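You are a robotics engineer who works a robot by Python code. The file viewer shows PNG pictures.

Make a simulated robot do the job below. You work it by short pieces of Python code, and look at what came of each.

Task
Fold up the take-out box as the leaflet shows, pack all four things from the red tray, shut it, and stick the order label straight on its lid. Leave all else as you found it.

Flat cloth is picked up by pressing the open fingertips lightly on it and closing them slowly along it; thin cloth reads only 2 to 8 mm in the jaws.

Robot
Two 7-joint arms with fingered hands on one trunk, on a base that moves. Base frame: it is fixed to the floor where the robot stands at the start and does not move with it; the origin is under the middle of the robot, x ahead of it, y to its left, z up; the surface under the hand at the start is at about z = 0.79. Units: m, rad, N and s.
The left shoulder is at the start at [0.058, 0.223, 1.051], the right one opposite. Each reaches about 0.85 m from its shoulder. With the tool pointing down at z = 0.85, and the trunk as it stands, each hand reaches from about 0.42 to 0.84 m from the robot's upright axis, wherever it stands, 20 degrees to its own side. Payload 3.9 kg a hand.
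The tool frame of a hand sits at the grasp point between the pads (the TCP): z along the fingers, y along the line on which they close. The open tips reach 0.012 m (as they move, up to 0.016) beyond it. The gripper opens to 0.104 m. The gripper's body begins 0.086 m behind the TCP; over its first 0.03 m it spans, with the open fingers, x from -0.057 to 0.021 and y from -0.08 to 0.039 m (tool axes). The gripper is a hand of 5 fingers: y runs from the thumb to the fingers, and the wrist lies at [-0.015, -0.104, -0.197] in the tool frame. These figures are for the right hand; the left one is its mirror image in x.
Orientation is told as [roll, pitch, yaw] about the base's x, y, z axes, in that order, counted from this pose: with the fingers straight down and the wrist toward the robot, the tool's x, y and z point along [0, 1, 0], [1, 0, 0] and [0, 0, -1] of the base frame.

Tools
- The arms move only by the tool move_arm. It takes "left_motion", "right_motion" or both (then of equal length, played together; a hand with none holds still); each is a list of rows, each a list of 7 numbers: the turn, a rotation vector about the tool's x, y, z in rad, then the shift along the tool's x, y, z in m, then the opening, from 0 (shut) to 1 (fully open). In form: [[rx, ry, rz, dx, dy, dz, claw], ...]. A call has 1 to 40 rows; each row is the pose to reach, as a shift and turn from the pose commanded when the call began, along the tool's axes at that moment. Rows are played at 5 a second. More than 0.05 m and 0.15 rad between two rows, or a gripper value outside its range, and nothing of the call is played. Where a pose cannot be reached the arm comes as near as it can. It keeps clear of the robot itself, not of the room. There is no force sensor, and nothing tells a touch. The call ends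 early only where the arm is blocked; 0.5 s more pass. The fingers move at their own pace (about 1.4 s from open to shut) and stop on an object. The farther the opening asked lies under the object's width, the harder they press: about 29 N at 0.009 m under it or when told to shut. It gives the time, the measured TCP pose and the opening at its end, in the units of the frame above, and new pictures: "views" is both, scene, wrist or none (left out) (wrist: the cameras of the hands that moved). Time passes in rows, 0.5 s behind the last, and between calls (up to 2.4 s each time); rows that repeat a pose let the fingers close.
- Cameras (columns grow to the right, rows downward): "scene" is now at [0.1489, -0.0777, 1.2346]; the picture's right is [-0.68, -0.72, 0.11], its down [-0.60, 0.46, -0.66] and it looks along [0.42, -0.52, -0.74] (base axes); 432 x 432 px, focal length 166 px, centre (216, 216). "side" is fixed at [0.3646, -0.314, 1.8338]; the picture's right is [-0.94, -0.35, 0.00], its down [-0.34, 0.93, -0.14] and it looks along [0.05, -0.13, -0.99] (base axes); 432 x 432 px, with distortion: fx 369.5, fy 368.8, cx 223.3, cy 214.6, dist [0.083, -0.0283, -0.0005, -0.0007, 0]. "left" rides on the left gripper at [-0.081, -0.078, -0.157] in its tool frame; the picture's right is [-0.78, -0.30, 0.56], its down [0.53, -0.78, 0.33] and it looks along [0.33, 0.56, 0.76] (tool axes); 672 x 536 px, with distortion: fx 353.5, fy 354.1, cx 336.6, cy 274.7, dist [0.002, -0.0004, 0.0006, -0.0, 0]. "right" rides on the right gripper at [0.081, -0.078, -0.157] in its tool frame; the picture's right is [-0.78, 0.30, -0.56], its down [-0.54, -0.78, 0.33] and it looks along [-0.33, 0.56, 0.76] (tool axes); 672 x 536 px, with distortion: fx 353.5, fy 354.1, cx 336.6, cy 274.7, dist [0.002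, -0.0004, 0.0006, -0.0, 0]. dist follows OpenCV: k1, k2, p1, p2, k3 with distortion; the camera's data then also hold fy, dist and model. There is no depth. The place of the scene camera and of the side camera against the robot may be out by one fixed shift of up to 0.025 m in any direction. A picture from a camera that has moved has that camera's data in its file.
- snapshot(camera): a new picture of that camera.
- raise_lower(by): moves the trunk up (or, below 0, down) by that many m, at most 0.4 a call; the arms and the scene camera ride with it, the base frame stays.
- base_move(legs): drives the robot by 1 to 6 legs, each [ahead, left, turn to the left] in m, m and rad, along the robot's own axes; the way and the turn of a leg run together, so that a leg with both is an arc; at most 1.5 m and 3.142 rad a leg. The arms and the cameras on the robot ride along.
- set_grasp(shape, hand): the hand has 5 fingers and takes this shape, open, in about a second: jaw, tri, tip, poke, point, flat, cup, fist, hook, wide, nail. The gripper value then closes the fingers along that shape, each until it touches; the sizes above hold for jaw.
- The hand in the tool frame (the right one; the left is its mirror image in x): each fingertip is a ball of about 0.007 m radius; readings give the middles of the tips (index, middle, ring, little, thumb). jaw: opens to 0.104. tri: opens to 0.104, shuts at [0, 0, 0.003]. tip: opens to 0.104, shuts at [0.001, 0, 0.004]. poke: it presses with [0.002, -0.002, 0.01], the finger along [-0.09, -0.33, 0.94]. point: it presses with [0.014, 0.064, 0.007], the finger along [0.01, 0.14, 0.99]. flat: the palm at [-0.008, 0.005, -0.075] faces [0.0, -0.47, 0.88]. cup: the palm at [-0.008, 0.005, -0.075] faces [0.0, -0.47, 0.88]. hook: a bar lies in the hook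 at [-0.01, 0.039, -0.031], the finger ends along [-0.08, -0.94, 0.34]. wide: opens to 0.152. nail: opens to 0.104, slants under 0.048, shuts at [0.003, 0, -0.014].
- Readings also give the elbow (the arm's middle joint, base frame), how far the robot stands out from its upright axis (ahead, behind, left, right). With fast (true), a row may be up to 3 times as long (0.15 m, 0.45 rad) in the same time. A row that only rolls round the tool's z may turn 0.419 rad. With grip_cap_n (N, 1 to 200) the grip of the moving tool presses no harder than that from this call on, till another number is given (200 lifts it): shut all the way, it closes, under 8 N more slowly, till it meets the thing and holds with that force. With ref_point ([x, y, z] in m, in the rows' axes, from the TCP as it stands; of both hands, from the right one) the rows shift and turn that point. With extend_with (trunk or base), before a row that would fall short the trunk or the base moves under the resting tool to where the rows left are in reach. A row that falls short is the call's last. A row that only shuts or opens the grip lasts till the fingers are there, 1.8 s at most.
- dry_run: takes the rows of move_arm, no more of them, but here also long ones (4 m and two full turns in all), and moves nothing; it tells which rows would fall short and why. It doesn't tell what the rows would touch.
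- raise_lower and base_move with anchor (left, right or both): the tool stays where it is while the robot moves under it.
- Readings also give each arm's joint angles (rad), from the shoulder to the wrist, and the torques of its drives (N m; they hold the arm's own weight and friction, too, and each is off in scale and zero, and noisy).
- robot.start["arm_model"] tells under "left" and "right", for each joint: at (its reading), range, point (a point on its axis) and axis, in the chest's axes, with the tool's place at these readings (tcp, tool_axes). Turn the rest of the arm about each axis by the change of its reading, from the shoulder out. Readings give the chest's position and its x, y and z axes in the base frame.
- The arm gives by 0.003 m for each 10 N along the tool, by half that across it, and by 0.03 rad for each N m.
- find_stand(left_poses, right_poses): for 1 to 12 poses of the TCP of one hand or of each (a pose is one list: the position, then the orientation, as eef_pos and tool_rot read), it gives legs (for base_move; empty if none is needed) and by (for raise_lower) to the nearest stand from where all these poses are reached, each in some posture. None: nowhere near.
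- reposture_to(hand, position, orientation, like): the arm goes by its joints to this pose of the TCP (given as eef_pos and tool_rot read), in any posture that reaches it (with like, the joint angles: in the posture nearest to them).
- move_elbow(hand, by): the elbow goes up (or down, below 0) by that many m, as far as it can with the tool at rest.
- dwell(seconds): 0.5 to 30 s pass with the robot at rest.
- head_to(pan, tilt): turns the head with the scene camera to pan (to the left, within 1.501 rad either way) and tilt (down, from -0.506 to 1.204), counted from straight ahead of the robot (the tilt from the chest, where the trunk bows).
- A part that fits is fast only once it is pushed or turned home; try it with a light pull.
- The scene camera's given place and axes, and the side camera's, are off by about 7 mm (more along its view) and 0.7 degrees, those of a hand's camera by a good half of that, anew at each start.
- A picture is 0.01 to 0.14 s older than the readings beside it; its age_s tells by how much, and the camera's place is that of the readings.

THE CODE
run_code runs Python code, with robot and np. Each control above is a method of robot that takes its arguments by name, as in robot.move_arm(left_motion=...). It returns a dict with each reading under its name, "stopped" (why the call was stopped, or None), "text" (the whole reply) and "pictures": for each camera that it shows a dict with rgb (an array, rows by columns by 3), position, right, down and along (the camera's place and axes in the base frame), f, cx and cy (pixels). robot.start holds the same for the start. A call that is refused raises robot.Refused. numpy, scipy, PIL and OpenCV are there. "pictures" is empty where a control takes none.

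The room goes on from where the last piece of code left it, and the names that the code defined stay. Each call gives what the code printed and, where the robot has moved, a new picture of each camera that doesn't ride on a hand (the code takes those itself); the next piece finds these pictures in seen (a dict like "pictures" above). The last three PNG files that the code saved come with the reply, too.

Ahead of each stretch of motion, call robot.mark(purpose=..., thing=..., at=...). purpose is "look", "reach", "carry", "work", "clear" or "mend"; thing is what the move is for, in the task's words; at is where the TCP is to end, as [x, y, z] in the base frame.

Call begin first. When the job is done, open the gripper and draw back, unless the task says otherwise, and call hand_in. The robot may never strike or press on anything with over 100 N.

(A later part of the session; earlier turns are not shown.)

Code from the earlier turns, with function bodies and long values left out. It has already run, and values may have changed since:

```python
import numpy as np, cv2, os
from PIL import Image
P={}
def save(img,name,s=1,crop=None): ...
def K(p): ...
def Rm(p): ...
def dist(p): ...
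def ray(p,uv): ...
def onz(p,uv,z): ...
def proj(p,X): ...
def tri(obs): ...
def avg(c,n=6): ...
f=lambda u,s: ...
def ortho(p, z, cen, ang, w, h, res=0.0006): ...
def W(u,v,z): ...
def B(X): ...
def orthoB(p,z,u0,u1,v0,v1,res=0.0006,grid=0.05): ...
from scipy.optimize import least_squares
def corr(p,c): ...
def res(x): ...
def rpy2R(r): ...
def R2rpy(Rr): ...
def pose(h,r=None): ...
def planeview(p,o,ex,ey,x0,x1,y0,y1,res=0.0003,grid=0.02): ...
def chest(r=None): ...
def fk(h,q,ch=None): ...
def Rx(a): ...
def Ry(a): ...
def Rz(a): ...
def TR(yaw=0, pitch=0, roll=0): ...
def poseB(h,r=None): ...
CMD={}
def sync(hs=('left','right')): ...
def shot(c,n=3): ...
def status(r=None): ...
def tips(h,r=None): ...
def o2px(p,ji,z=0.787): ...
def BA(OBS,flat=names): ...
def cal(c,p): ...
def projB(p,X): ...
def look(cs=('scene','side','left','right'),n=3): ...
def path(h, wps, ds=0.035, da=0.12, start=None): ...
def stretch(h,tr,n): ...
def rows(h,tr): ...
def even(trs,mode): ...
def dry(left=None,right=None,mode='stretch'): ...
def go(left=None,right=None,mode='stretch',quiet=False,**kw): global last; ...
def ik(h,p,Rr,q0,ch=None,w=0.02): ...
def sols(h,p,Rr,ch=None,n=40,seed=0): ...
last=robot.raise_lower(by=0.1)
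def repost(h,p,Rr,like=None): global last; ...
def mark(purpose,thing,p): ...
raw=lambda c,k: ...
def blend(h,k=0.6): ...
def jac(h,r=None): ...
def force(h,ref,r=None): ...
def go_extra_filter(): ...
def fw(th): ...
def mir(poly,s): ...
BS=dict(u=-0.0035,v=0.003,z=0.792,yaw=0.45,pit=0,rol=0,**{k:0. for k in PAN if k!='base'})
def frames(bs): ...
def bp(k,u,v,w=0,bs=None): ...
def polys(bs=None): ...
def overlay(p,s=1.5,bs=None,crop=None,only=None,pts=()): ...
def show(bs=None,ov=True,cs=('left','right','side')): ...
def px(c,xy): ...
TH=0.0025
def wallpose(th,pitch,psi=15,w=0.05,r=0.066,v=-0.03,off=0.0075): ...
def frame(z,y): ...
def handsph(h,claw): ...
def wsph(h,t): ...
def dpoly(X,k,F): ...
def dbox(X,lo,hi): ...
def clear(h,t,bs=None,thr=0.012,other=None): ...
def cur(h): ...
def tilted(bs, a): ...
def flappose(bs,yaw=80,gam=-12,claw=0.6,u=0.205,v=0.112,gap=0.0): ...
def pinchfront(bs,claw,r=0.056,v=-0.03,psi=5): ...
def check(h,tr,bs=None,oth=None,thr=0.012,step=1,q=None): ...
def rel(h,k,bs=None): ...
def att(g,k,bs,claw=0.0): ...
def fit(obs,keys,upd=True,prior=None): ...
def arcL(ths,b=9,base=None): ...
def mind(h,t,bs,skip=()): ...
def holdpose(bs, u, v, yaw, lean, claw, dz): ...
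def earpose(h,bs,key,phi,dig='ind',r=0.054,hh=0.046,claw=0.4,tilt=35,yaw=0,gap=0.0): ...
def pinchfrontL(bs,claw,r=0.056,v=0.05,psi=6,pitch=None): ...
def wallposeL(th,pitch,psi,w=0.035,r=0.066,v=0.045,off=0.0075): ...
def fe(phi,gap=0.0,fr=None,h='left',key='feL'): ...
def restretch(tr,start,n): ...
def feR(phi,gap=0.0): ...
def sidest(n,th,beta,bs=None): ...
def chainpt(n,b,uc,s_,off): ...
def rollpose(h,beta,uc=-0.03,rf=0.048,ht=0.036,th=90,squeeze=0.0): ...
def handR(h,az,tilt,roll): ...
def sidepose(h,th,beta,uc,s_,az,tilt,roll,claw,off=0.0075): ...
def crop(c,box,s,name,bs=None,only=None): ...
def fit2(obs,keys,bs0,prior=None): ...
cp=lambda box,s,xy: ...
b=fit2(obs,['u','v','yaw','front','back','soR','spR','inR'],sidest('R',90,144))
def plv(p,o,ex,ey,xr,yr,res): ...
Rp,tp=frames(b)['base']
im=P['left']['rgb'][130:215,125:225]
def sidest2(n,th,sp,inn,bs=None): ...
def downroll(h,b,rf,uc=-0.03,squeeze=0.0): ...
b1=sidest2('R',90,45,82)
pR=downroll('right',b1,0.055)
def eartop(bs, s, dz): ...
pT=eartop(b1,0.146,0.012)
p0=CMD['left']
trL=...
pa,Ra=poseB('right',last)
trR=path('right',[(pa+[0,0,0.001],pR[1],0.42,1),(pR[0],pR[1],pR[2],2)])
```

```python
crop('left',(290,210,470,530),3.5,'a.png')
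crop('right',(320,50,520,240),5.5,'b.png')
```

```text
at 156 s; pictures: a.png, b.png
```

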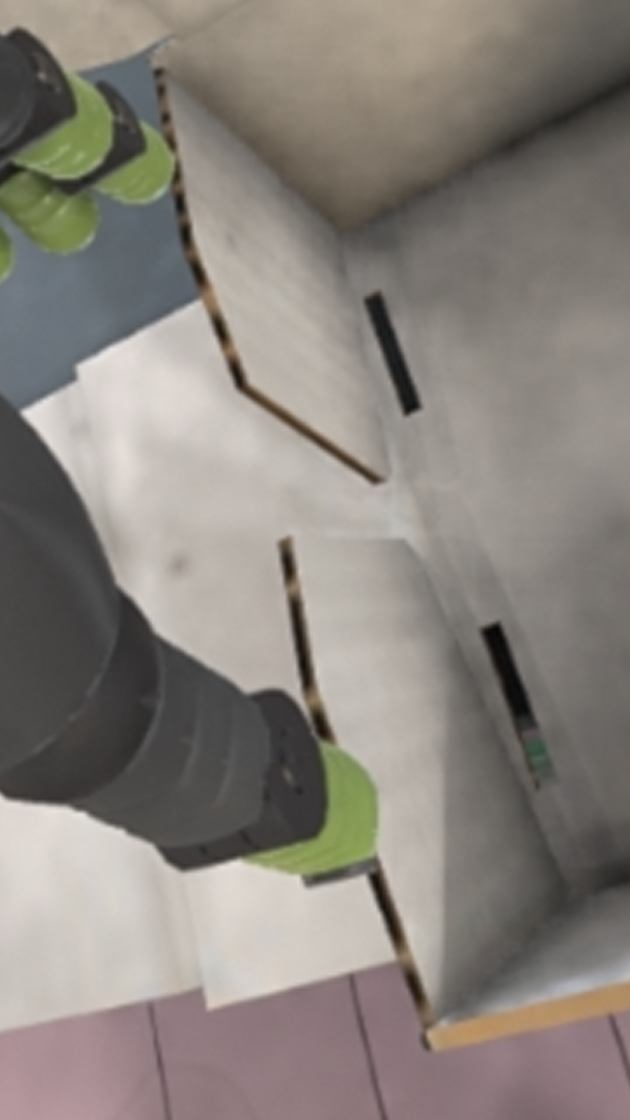

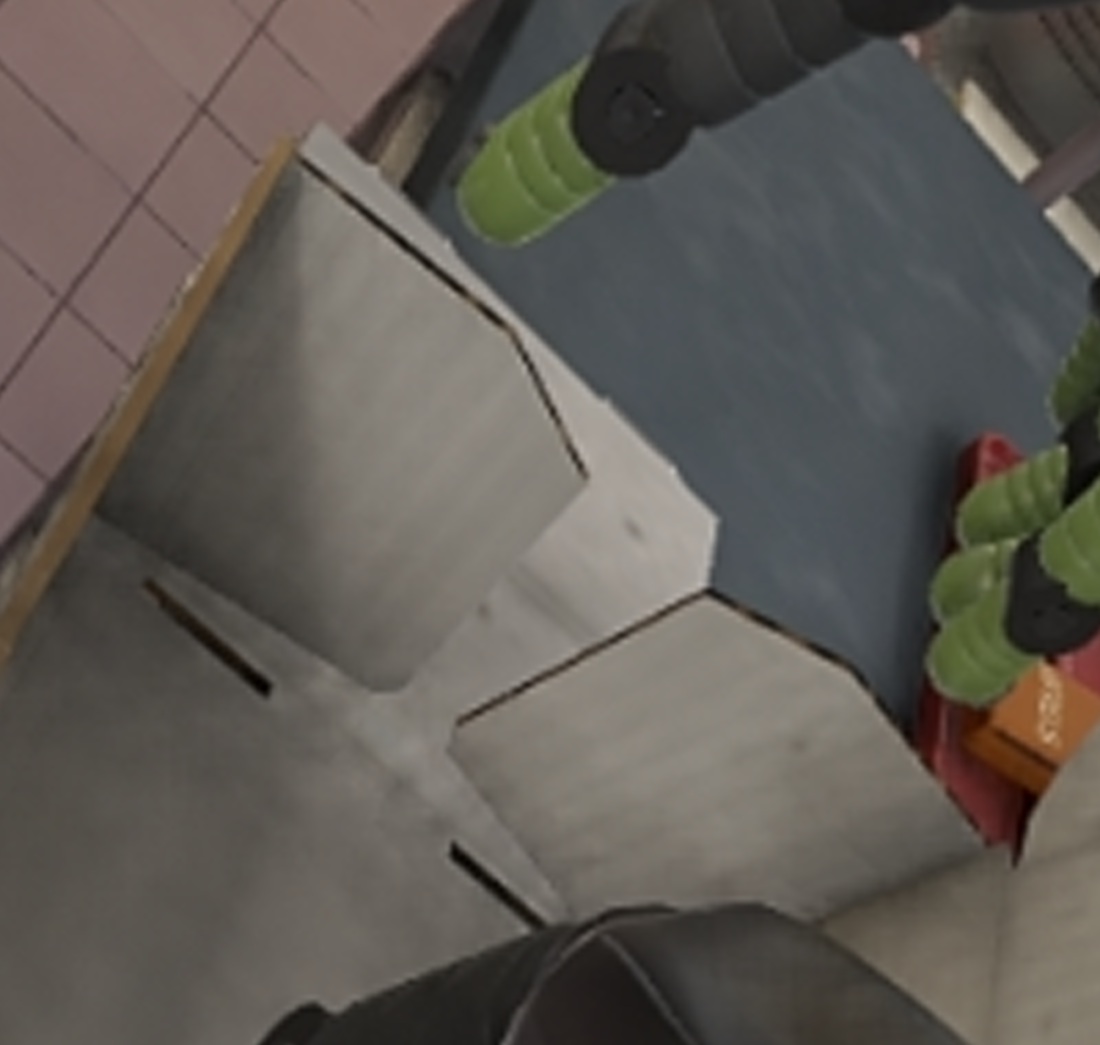

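```python
L=lambda xy:cp((290,210),3.5,xy); Rr_=lambda xy:cp((320,50),5.5,xy)
pts={'f root':((428,1022),(303,160)),'f corner':((308,690),(510,332)),'f far':((286,540),(586,476)),
'b root':((160,72),(985,842)),'b corner':((186,240),(848,666)),'b far':((241,386),(708,592))}
def tri2(obs):
    f=lambda X:np.concatenate([projB(P[c],X)[0]-xy for c,xy in obs])
    s=least_squares(f,[-0.08,0.1,0.85],x_scale=0.001); return s.x,s.fun
EP={}
for k,(a,c) in pts.items():
    X,e=tri2([('left',L(a)),('right',Rr_(c))]); EP[k]=X; print(k,np.round(X,4),np.round(e,1))
# fingertips as seen
for k,a,c in (('thumb',(343,805),(500,200)),('index',(143,167),(968,668))):
    X,e=tri2([('left',L(a)),('right',Rr_(c))]); print(k,np.round(X,4),np.round(e,1))
T=tips('left'); print(np.round(T[[4,0]],4)); print((projB(P['left'],T[[4,0]])-(290,210)+0.5)*3.5,(projB(P['right'],T[[4,0]])-(320,50)+0.5)*5.5)
obs=[]
for k,(a,c) in pts.items():
    sg=-1 if k[0]=='f' else 1; X={'root':(0.15,0.1153),'corner':(0.1468,0.16),'far':(0.1343,0.1843)}[k[2:]]
    obs+=[('left',k[0]+'eL',(sg*X[0],X[1],-TH/2),L(a)),('right',k[0]+'eL',(sg*X[0],X[1],-TH/2),Rr_(c))]
obs+=[('left','base',(0.074,0.1153,0),L((341,234))),('left','base',(-0.074,0.1153,0),L((568,895))),('right','base',(-0.074,0.1153,0),Rr_((95,515))),('left','base',(0.074,-0.1153,0),px('left',(935,228))),('right','soR',(-0.0753,-0.1165,-TH),px('right',(312,537)))]
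b2=fit2(obs,['u','v','yaw','front','back','feL','beL'],b1)
```

```text
f root [-0.164   0.152   0.8662] [-0.  -1.  -1.4 -1.5]
f corner [-0.1207  0.1568  0.8682] [0.1 0.6 0.8 0.7]
f far [-0.0954  0.1582  0.8599] [0.  0.2 0.3 0.2]
b root [0.0019 0.1577 0.8653] [0.1 0.4 0.5 0.2]
b corner [-0.0399  0.1588  0.8691] [0.3 0.9 1.2 0.7]
b far [-0.0665  0.1593  0.8603] [0. 0. 0. 0.]
thumb [-0.1383  0.1476  0.8848] [-0.  -0.1 -0.2 -0.2]
index [-0.0303  0.1566  0.8836] [-0.1 -0.3 -0.3 -0.2]
[[-0.1398  0.1515  0.8882]
 [-0.0327  0.1573  0.8871]]
[[308.96317261 825.08470392]
 [131.01865604 171.86386441]] [[515.19441626 162.51605212]
 [977.38664709 643.07279277]]
{'u': -0.0717, 'v': 0.0502, 'yaw': 6.6, 'front': 84.5, 'back': 79.2, 'feL': 94.1, 'beL': 99.8} res [ -7.1   3.    0.1  -5.4  -1.5  -0.4   1.9   0.4   0.4  -0.4  -0.2   1.5 -19.8  10.7   3.1 -11.4  -5.8   2.8   3.5  -3.8   2.7  -4.8   3.    0.5 -16.6  10.9  -3.2   9.2  -5.7  -6.8  37.5 -46.   26.6
  -0.7]
at 156 s; pictures: none, as the robot has not moved
```

```python
def tipsTI(A,C):
    A=np.array(A);C=np.array(C); d=C-A; Ln=np.linalg.norm(d); sp=np.sqrt(Ln*Ln-0.0076**2)
    Rr=TR(np.degrees(np.arctan2(d[1],d[0])+np.arctan2(0.0076,sp)))
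    return ((A+C)/2-Rr@np.array([-0.0029,0,0.0031]),Rr,float((sp-0.015)/0.104))
c0=np.array([0.0007,-0.0002,0.0])
K=[((-0.134,0.1558,0.883),(-0.0267,0.1588,0.883)),((-0.134,0.1558,0.877),(-0.0267,0.1588,0.877)),((-0.130,0.1559,0.8748),(-0.032,0.1588,0.8748)),((-0.125,0.156,0.8726),(-0.038,0.1587,0.8726)),((-0.121,0.156,0.8705),(-0.043,0.1586,0.8705))]
tr=[tipsTI(np.array(a)+c0,np.array(c)+c0) for a,c in K]
print([(np.round(t[0],4),round(t[2],2)) for t in tr])
ref=last
mark('mend','take-out box front and back walls',tr[-1][0])
go(left=tr)
print(np.round(tips('left'),4),force('left',ref))
look(); b2=dict(b1,front=90,back=90,v=0.038,yaw=2.5); show(b2)
```

```text
[(array([-0.0799,  0.16  ,  0.8861]), 0.89), (array([-0.0799,  0.16  ,  0.8801]), 0.89), (array([-0.0806,  0.16  ,  0.8779]), 0.8), (array([-0.0811,  0.16  ,  0.8757]), 0.69), (array([-0.0817,  0.16  ,  0.8736]), 0.6)]
t 157.0 stopped None
left pos [-0.0812  0.1601  0.8766] err [0.5 0.1 3. ] rot err [-0.2 -0.5  0.2] w 0.0639 elbow [-0.28  0.45  1.1 ] 
    q [1.414, 0.749, -1.602, 2.089, 0.693, -1.456, 1.548] tau [10.53, -0.33, 3.93, 1.88, -0.38, -0.15, -0.15]
right pos [-0.104  -0.0598  0.854 ] err [-0.5  0.3  0.4] rot err [-0.1  0.1 -0.1] w 0.0467 elbow [-0.24 -0.35  1.23] 
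    q [1.951, 0.503, -2.395, 1.677, -0.461, 0.527, 1.82] tau [15.81, -1.72, 4.85, -1.27, 0.37, -0.08, 0.01]
[[-0.0409  0.1591  0.8727]
 [-0.0444  0.1757  0.873 ]
 [-0.0453  0.1936  0.8766]
 [-0.0466  0.2083  0.8889]
 [-0.1177  0.1548  0.8728]] [-0.1 -0.4 -6.5]
Traceback (most recent call last):
  File "code20", line 47, in show
    Image.fromarray(overlay(P[c],s,bs,crop,only=None if ov else ['none'])).save(n+'.png')
                    ~~~~~~~^^^^^^^^^^^^^^^^^^^^^^^^^^^^^^^^^^^^^^^^^^^^^^
  File "code20", line 38, in overlay
    uv=(projB(p,Xd)+0.5)*s-0.5
        ~~~~~^^^^^^
  File "code11", line 4, in projB
    X=np.array(X,float).reshape(-1,3); return proj(p,O+X@RB.T)
                                              ~~~~^^^^^^^^^^^^
  File "code2", line 18, in proj
    uv,_=cv2.projectPoints(c,np.zeros(3),np.zeros(3),K(p),dist(p))
                                                     ~^^^
TypeError: 'list' object is not callable
at 159 s; pictures: scene, side
```

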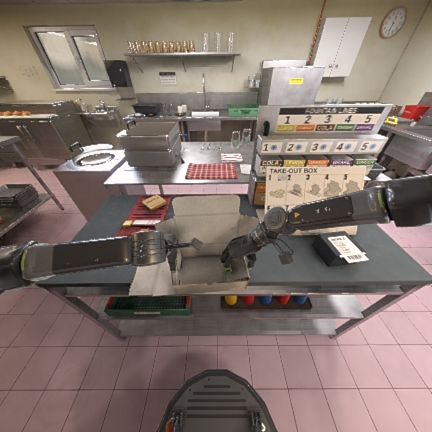

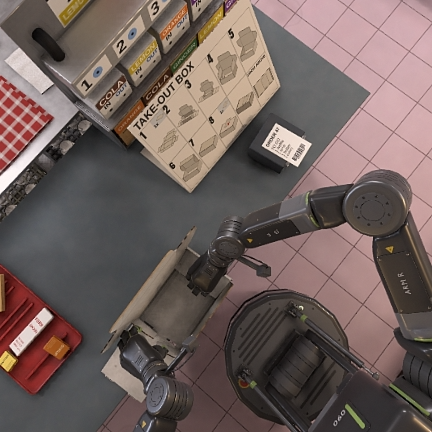

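```python
import linecache,re
# which function names have been shadowed?
def K(p):
    return np.array([[p['f'],0,p['cx']],[0,p.get('fy',p['f']),p['cy']],[0,0,1.]])
FN=set()
for i in range(1,200):
    for l in linecache.getlines('code%d'%i):
        m=re.match(r'def (\w+)\(',l)
        if m: FN.add(m.group(1))
print(sorted(FN))
show(b2)
```

```text
['B', 'BA', 'K', 'R2rpy', 'Rm', 'Rx', 'Ry', 'Rz', 'TR', 'W', 'arcL', 'att', 'avg', 'blend', 'bp', 'cal', 'chainpt', 'check', 'chest', 'clear', 'corr', 'crop', 'cur', 'dbox', 'dist', 'downroll', 'dpoly', 'dry', 'earpose', 'eartop', 'even', 'fe', 'feR', 'fit', 'fit2', 'fk', 'flappose', 'force', 'frame', 'frames', 'fw', 'go', 'go_extra_filter', 'handR', 'handsph', 'holdpose', 'ik', 'jac', 'look', 'mark', 'mind', 'mir', 'o2px', 'onz', 'ortho', 'orthoB', 'overlay', 'path', 'pinchfront', 'pinchfrontL', 'planeview', 'plv', 'polys', 'pose', 'poseB', 'proj', 'projB', 'px', 'ray', 'rel', 'repost', 'res', 'restretch', 'rollpose', 'rows', 'rpy2R', 'save', 'shot', 'show', 'sidepose', 'sidest', 'sidest2', 'sols', 'status', 'stretch', 'sync', 'tilted', 'tips', 'tipsTI', 'tri', 'tri2', 'wallpose', 'wallposeL', 'wsph']
at 159 s; pictures: a.png, b.png, c.png
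```

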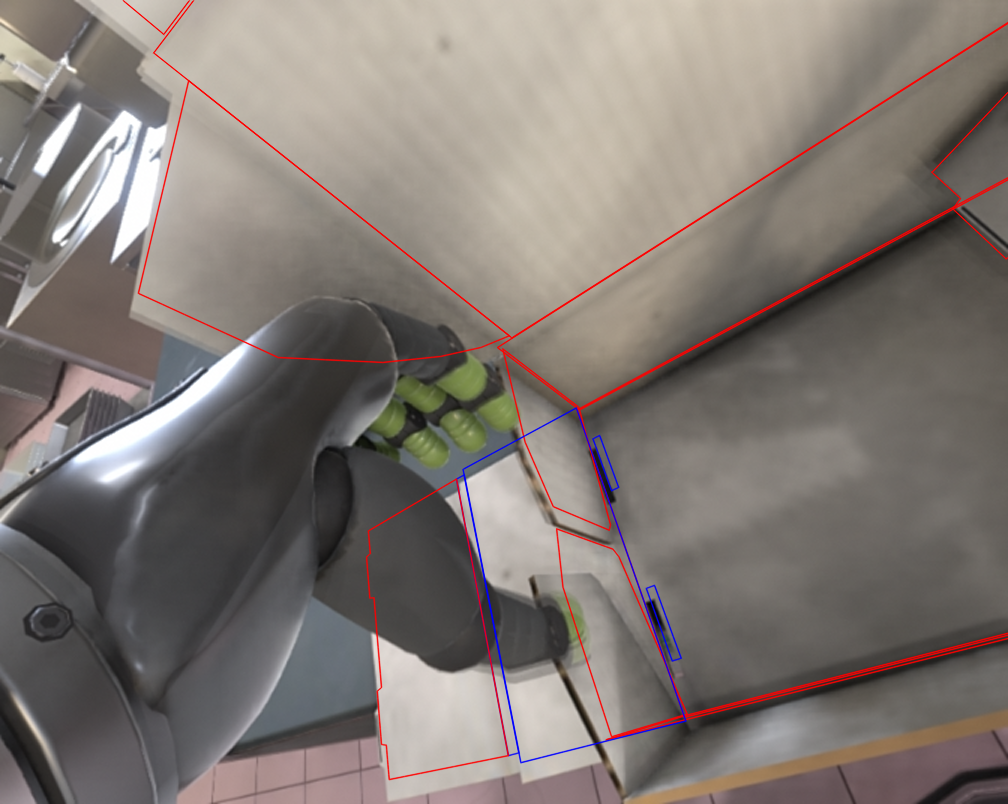

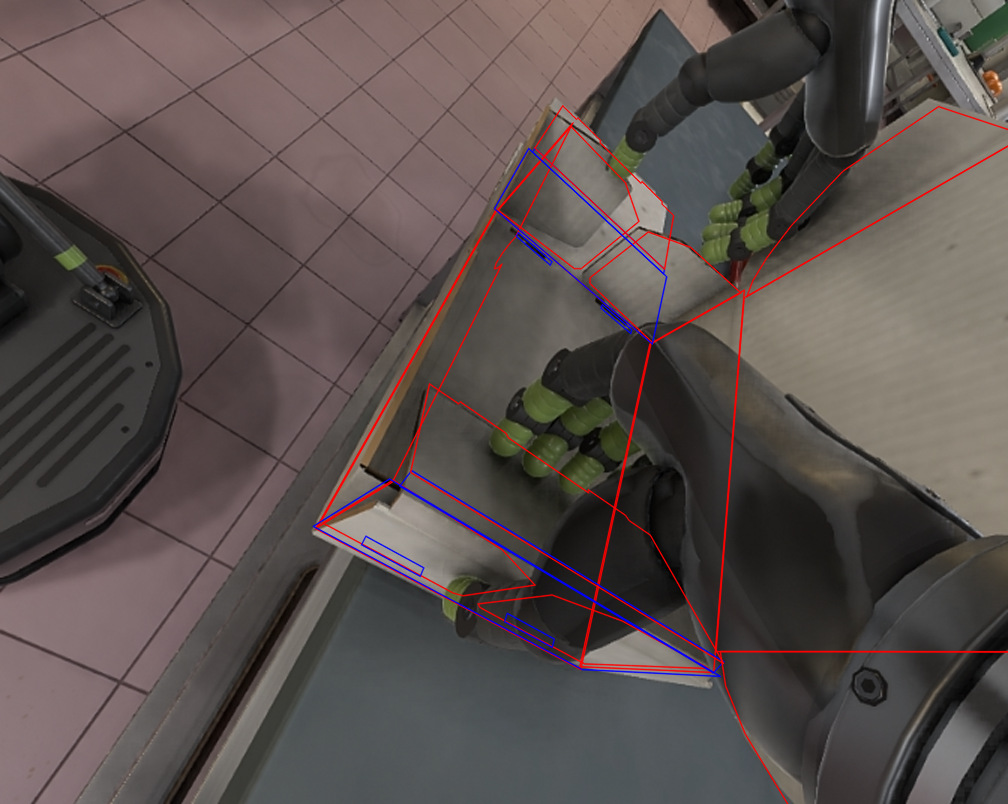

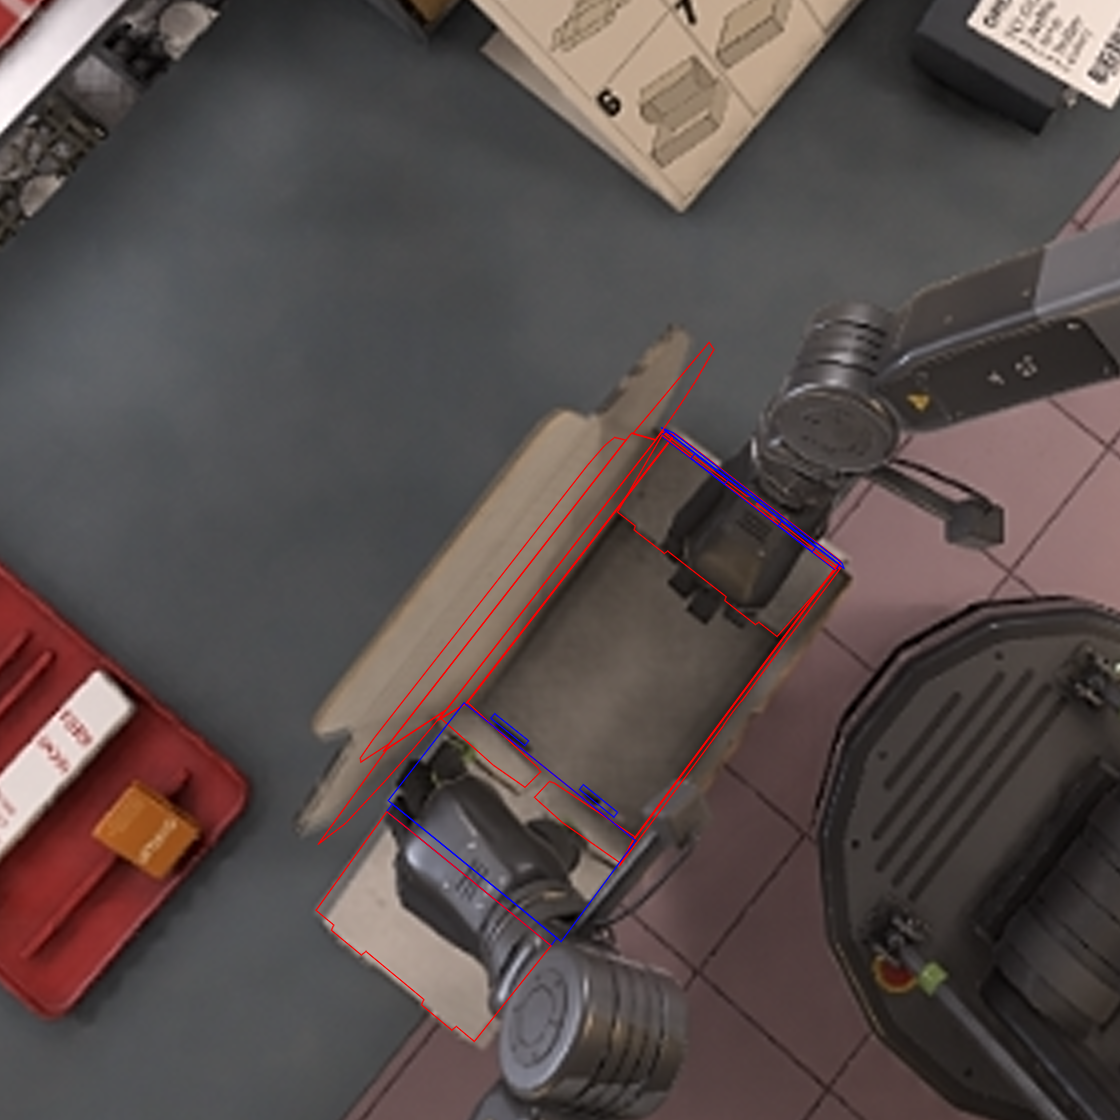

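```python
look(n=2); show(b2,ov=False)
```

```text
at 159 s; pictures: a.png, b.png, c.png
```

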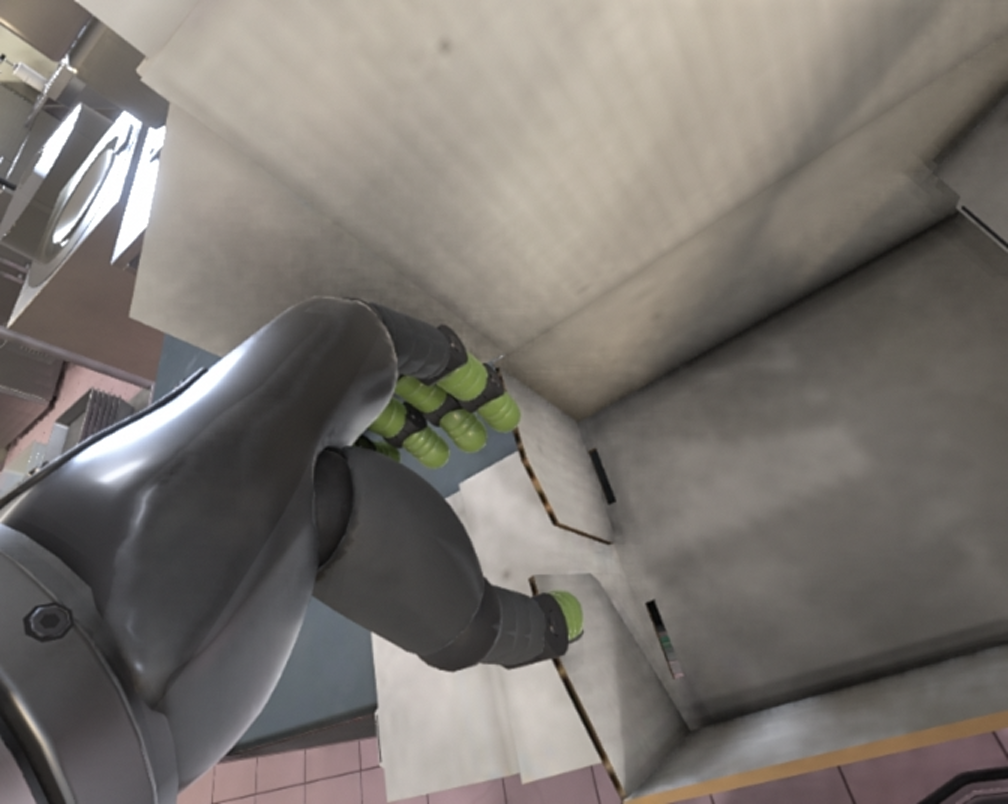

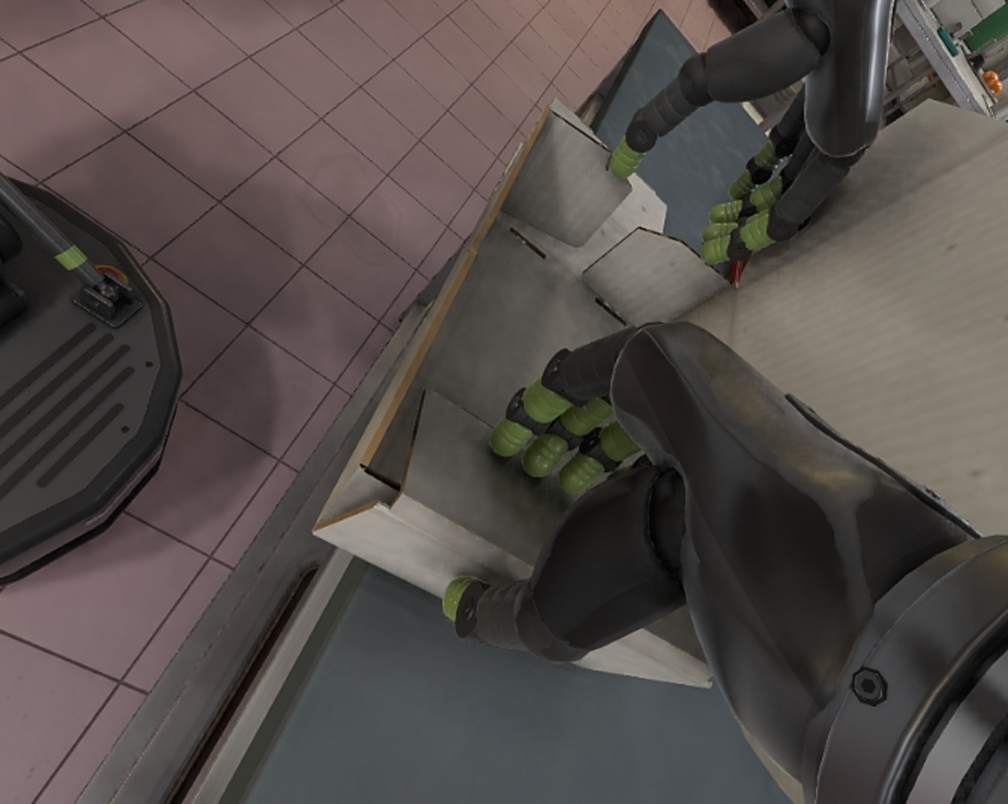

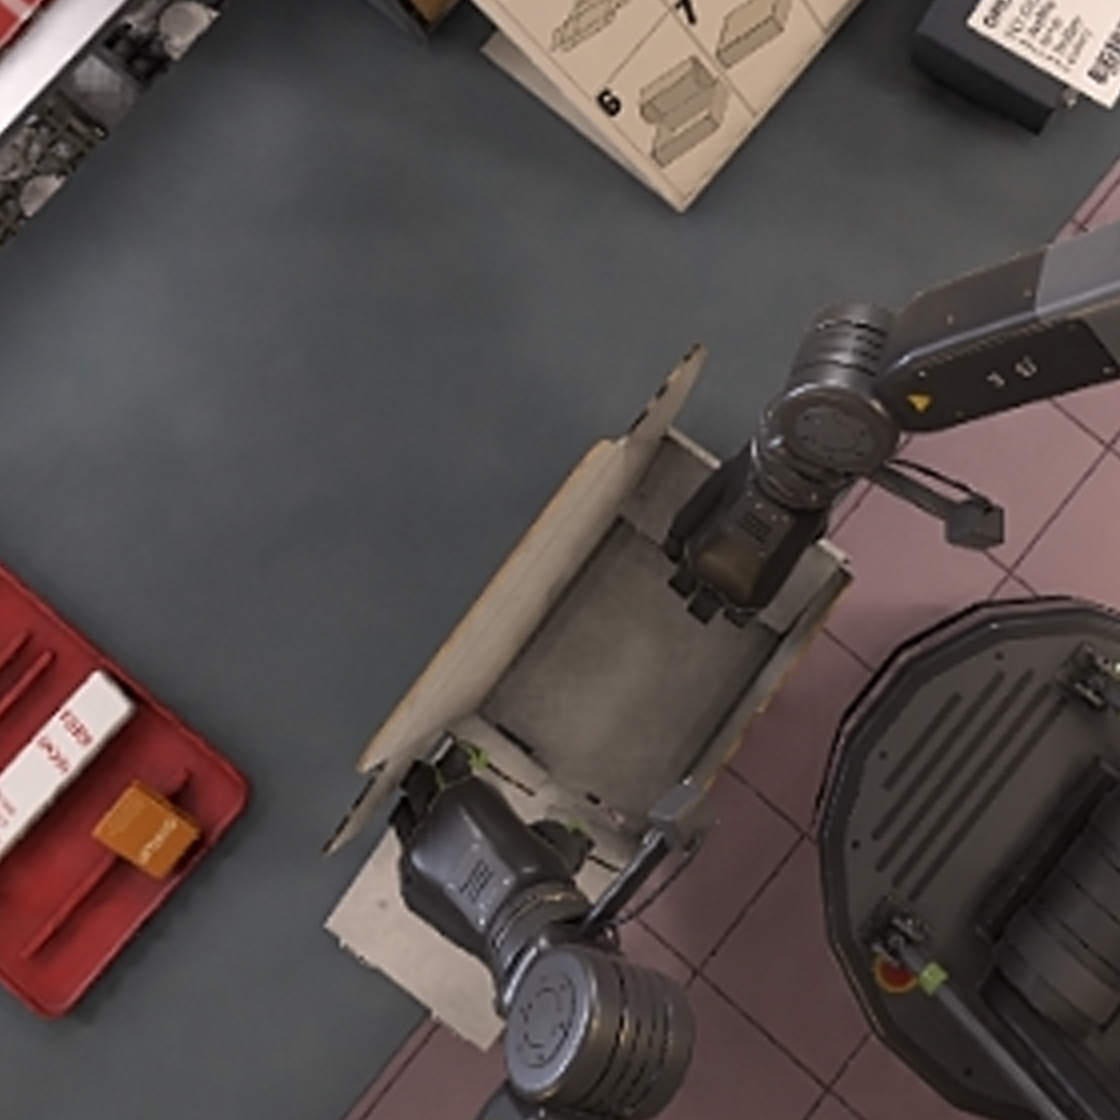

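```python
Pl=lambda *xy:px('left',xy); Pr=lambda *xy:px('right',xy); Ps=lambda *xy:px('side',xy)
obs=[('right','soR',(-0.0753,-0.1965,-TH),Pr(377,504)),('right','soR',(-0.0753,-0.1165,-TH),Pr(312,532)),
('right','spR',(-0.0715,-0.1965,-TH),Pr(391,508)),('right','spR',(-0.0715,-0.2025,-TH),Pr(403,491)),('right','inR',(-0.0684,-0.2785,-TH),Pr(426,390)),
('right','front',(-0.1515,-0.1153,0),Pr(366,463)),('right','front',(-0.1515,0.1153,0),Pr(552,107)),('right','soR',(0.0753,-0.1965,-TH),Pr(711,687)),
('left','base',(0.074,0.1153,0),Pl(581,417)),('left','soL',(-0.0753,0.1965,0),Pl(521,782)),('left','inL',(-0.0684,0.2785,0),Pl(387,800)),('left','soL',(0.0753,0.1965,0),Pl(458,484)),
('left','front',(-0.1515,0.1153,0),Pl(628,797)),('left','back',(0.1522,0.1153,0),Pl(499,360)),('left','inR',(0.0684,-0.2785,-TH),Pl(932,173)),
('left','lid',(0.2955,0.1074,0),Pl(141,68)),('left','flL',(0.265,0.1755,0),Pl(131,316)),
('side','inL',(0.0684,0.2785,0),Ps(326,926)),('side','inL',(-0.0684,0.2785,0),Ps(486,1052))]
b2=fit2(obs,['u','v','yaw','front','back','lid','soR','spR','inR'],b1); show(b2)
```

```text
{'u': -0.0815, 'v': 0.0394, 'yaw': 3.8, 'front': 83.4, 'back': 90.9, 'lid': -0.8, 'soR': 85.8, 'spR': 61.9, 'inR': 69.0} res [-0.3  0.3 -1.7  0.   0.5 -1.   0.3 -1.6 -1.  -2.3 -0.6  3.2  0.2 -1.8  5.1  2.1 -3.1  1.4  2.4 -0.9  2.5 -0.   1.7 -1.6 -2.5  1.2 -3.   1.5  1.9 -0.8  1.3  2.3 -1.  -2.5 -0.8 -1.  -0.4 -0.6]
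at 159 s; pictures: a.png, b.png, c.png
```

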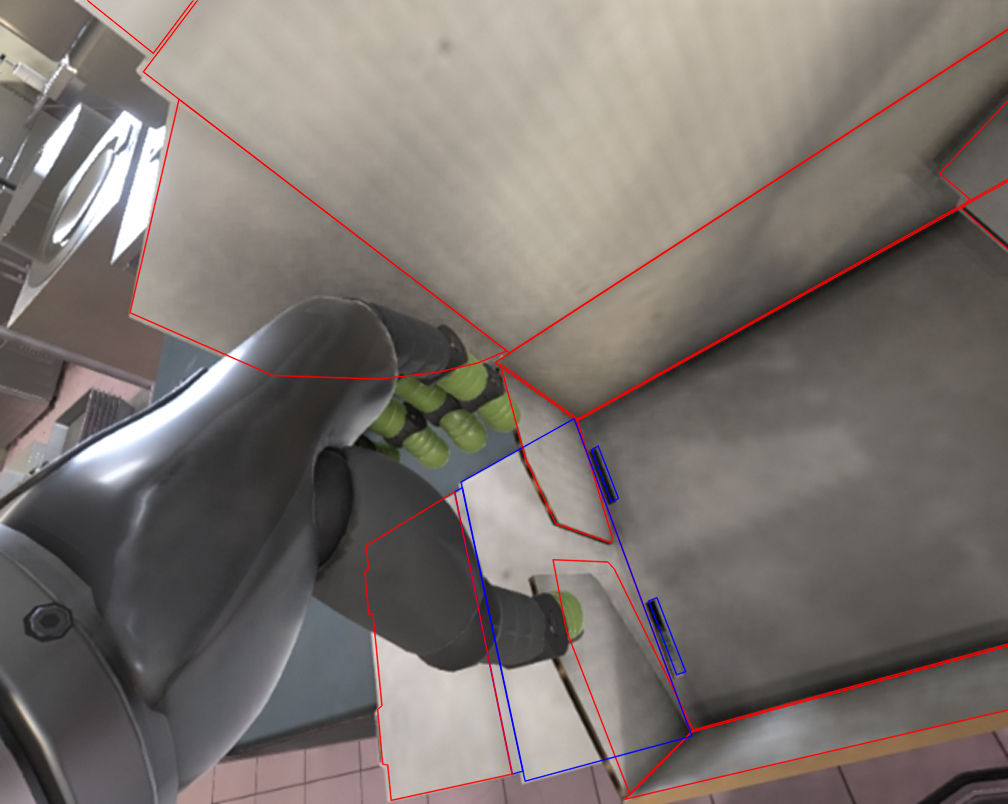

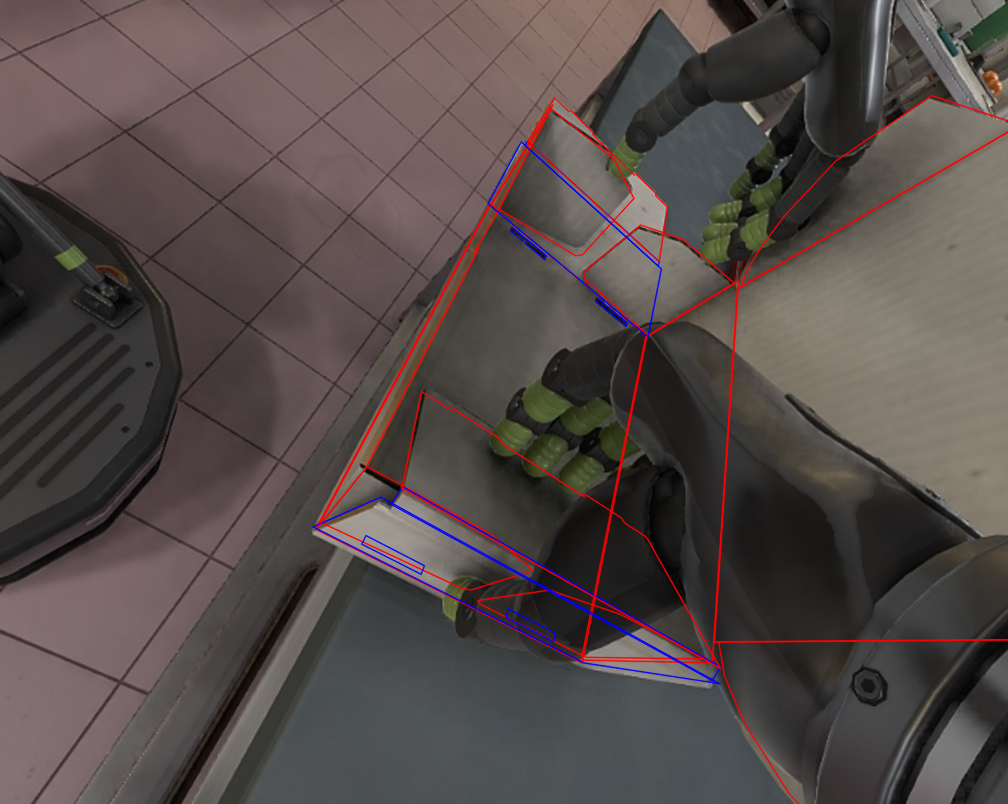

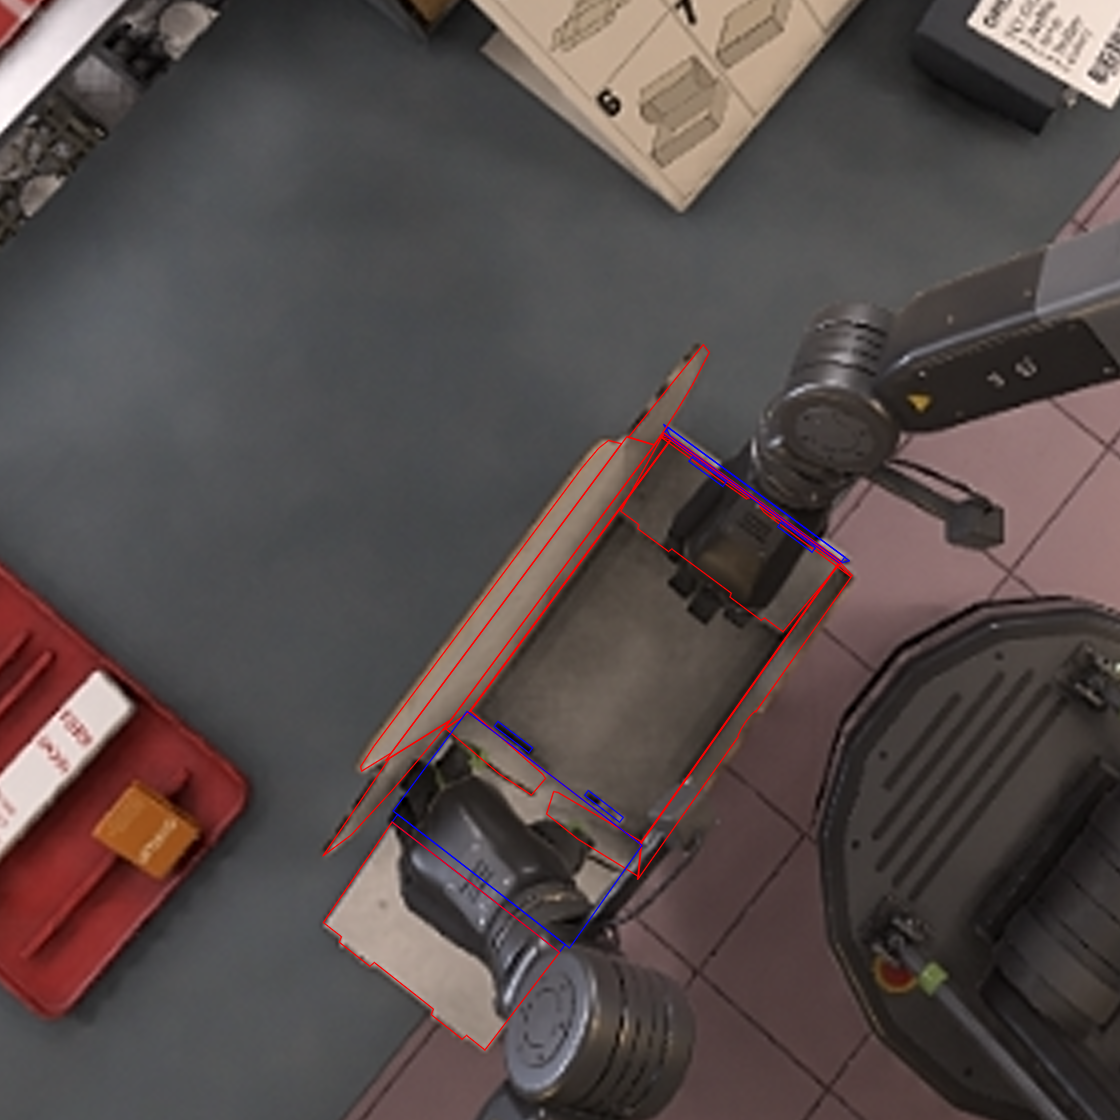

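```python
BS.update(b2)
sts=[sidest2('R',88,68,72),sidest2('R',89,75,77),sidest2('R',90,82,82)]
tr=[downroll('right',s,0.054) for s in sts]
print([(np.round(t[0],4),round(t[2],2)) for t in tr]); check('right',tr,sts,cur('left'),0.006)
ref=last
mark('work','take-out box right inner wall',tr[-1][0])
go(right=tr)
print(np.round(tips('right'),4),force('right',ref))
look(n=1); show(sts[-1],ov=False)
```

```text
[(array([-0.1048, -0.0617,  0.8436]), 0.4), (array([-0.1046, -0.0648,  0.8341]), 0.32), (array([-0.1043, -0.0689,  0.8267]), 0.23)]
  0 [-0.105 -0.062  0.844]  feR:thT 5,th2 6; soR:thT 1,th2 2; spR:th2 3; inR:indT -1,midT -1,ringT 2
  1 [-0.105 -0.065  0.834]  feR:thT 4; soR:thT 1,th2 3; inR:indT -1,midT -1,ringT 1
  2 [-0.104 -0.069  0.827]  feR:thT 3; soR:thT 1,th2 6; inR:indT -1,midT -1,ringT 0
  q end [ 1.88  0.52 -2.39  1.65 -0.48  0.52  1.76]
t 160.1 stopped None
left pos [-0.0813  0.1586  0.8762] err [ 0.4 -1.4  2.6] rot err [-0.2 -0.7  0.1] w 0.0616 elbow [-0.27  0.45  1.1 ] 
    q [1.407, 0.747, -1.606, 2.087, 0.681, -1.45, 1.553] tau [10.93, 0.04, 3.85, 1.59, -0.36, -0.25, -0.15]
right pos [-0.1032 -0.0693  0.8258] err [ 1.2 -0.4 -0.9] rot err [-0.1 -0.1  0. ] w 0.0345 elbow [-0.24 -0.36  1.2 ] 
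    q [1.836, 0.548, -2.325, 1.641, -0.59, 0.541, 1.847] tau [16.53, -0.48, 4.77, -0.24, 0.37, -0.26, 0.03]
[[-0.1109 -0.0491  0.8235]
 [-0.0941 -0.0448  0.8224]
 [-0.0771 -0.0465  0.8251]
 [-0.0617 -0.0437  0.8378]
 [-0.1023 -0.089   0.8246]] [-0.2  0.6  0.1]
at 161 s; pictures: scene, side, a.png, b.png, c.png
```

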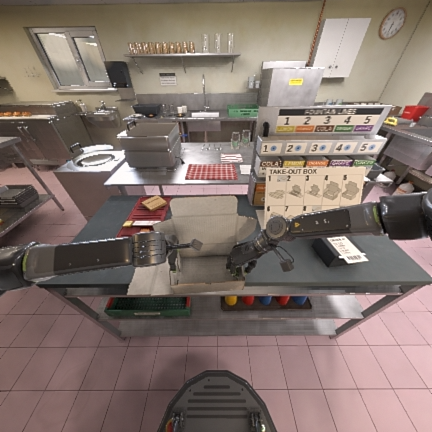

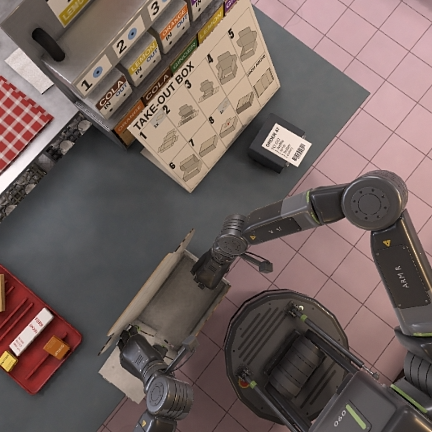

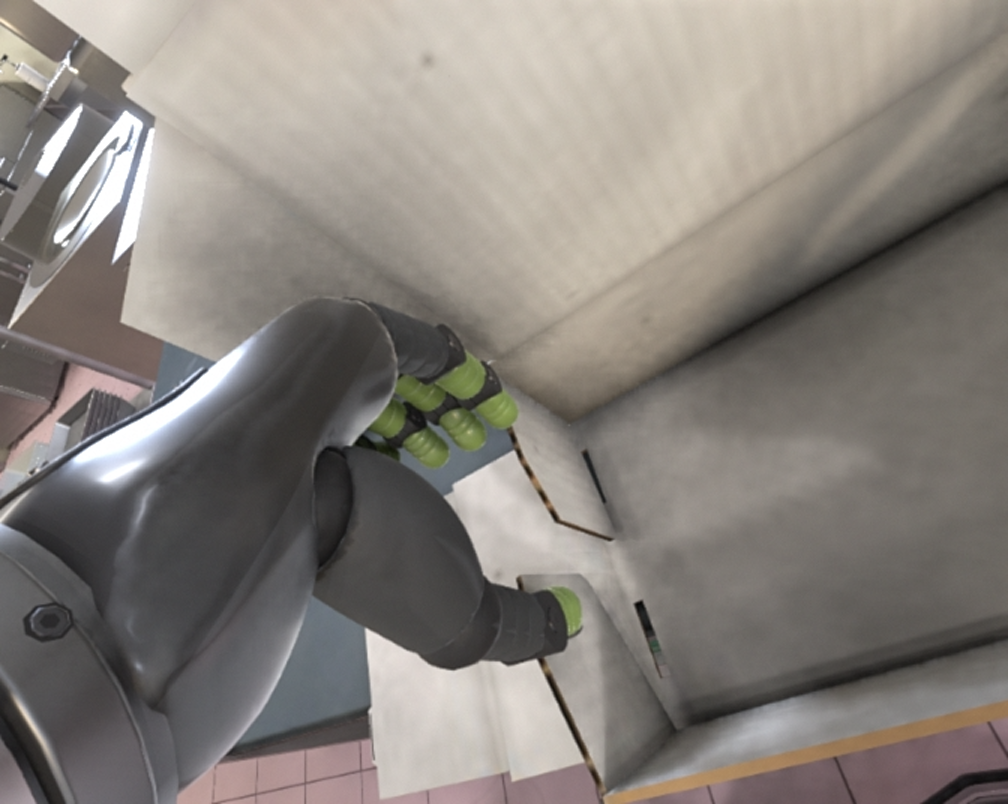

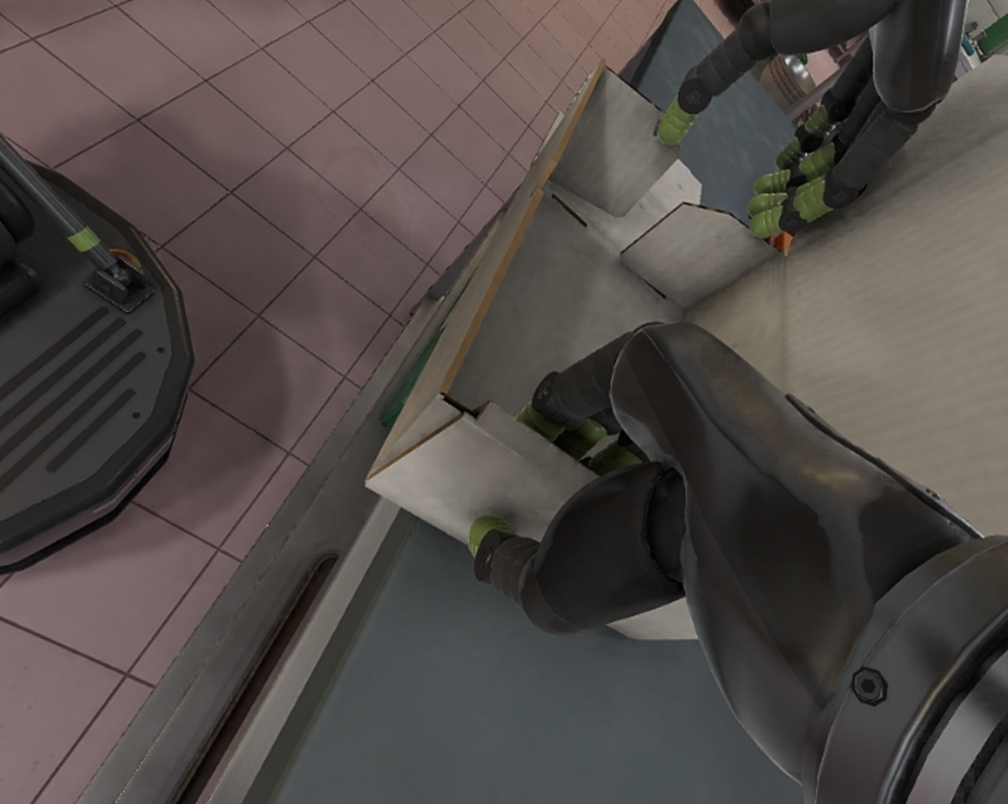

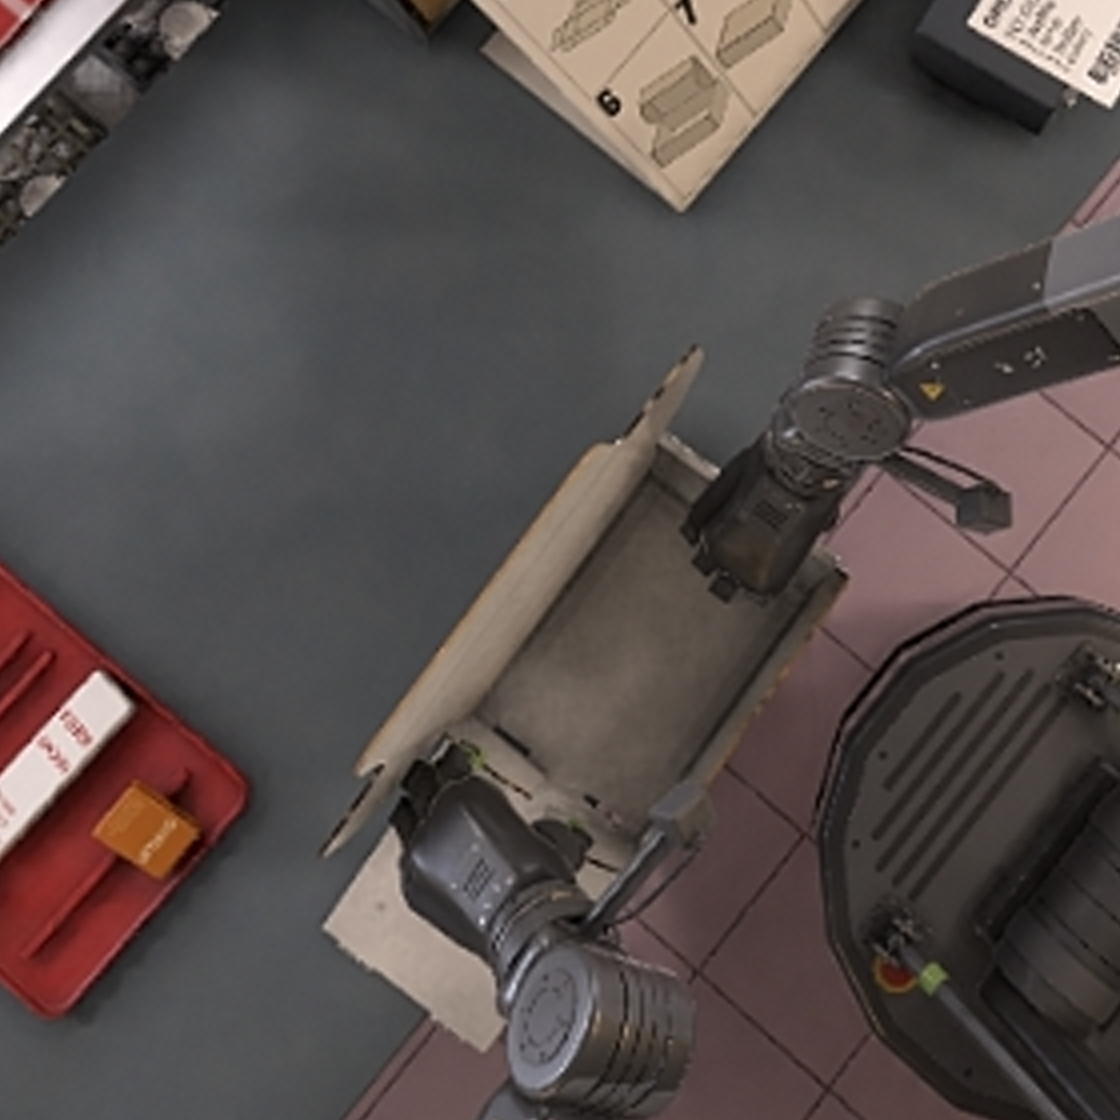

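```python
look(('right','left'),n=4)
im=P['right']['rgb'][245:305,275:345]
Image.fromarray(np.clip(cv2.resize(im,None,fx=15,fy=15,interpolation=cv2.INTER_CUBIC)*1.5,0,255).astype(np.uint8)).save('b.png')
b3=dict(sts[-1],v=0.0412)
Rp,tp=frames(b3)['base']
im=plv(P['right'],tp+Rp@np.array([-0.0715,-0.1165,0]),Rp[:,1],Rp[:,2],(-0.02,0.06),(0.0,0.1),0.0001)
im=np.clip(im.astype(float)*1.5,0,255).astype(np.uint8).copy()
for k in range(0,800,100): cv2.line(im,(k,0),(k,1000),(0,255,255),1)
for k in range(0,1000,100): cv2.line(im,(0,k),(800,k),(0,255,255),1)
Image.fromarray(im).save('a.png')
Image.fromarray(overlay(P['right'],1.5,b3)).save('c.png')
```

```text
at 161 s; pictures: b.png, a.png, c.png
```

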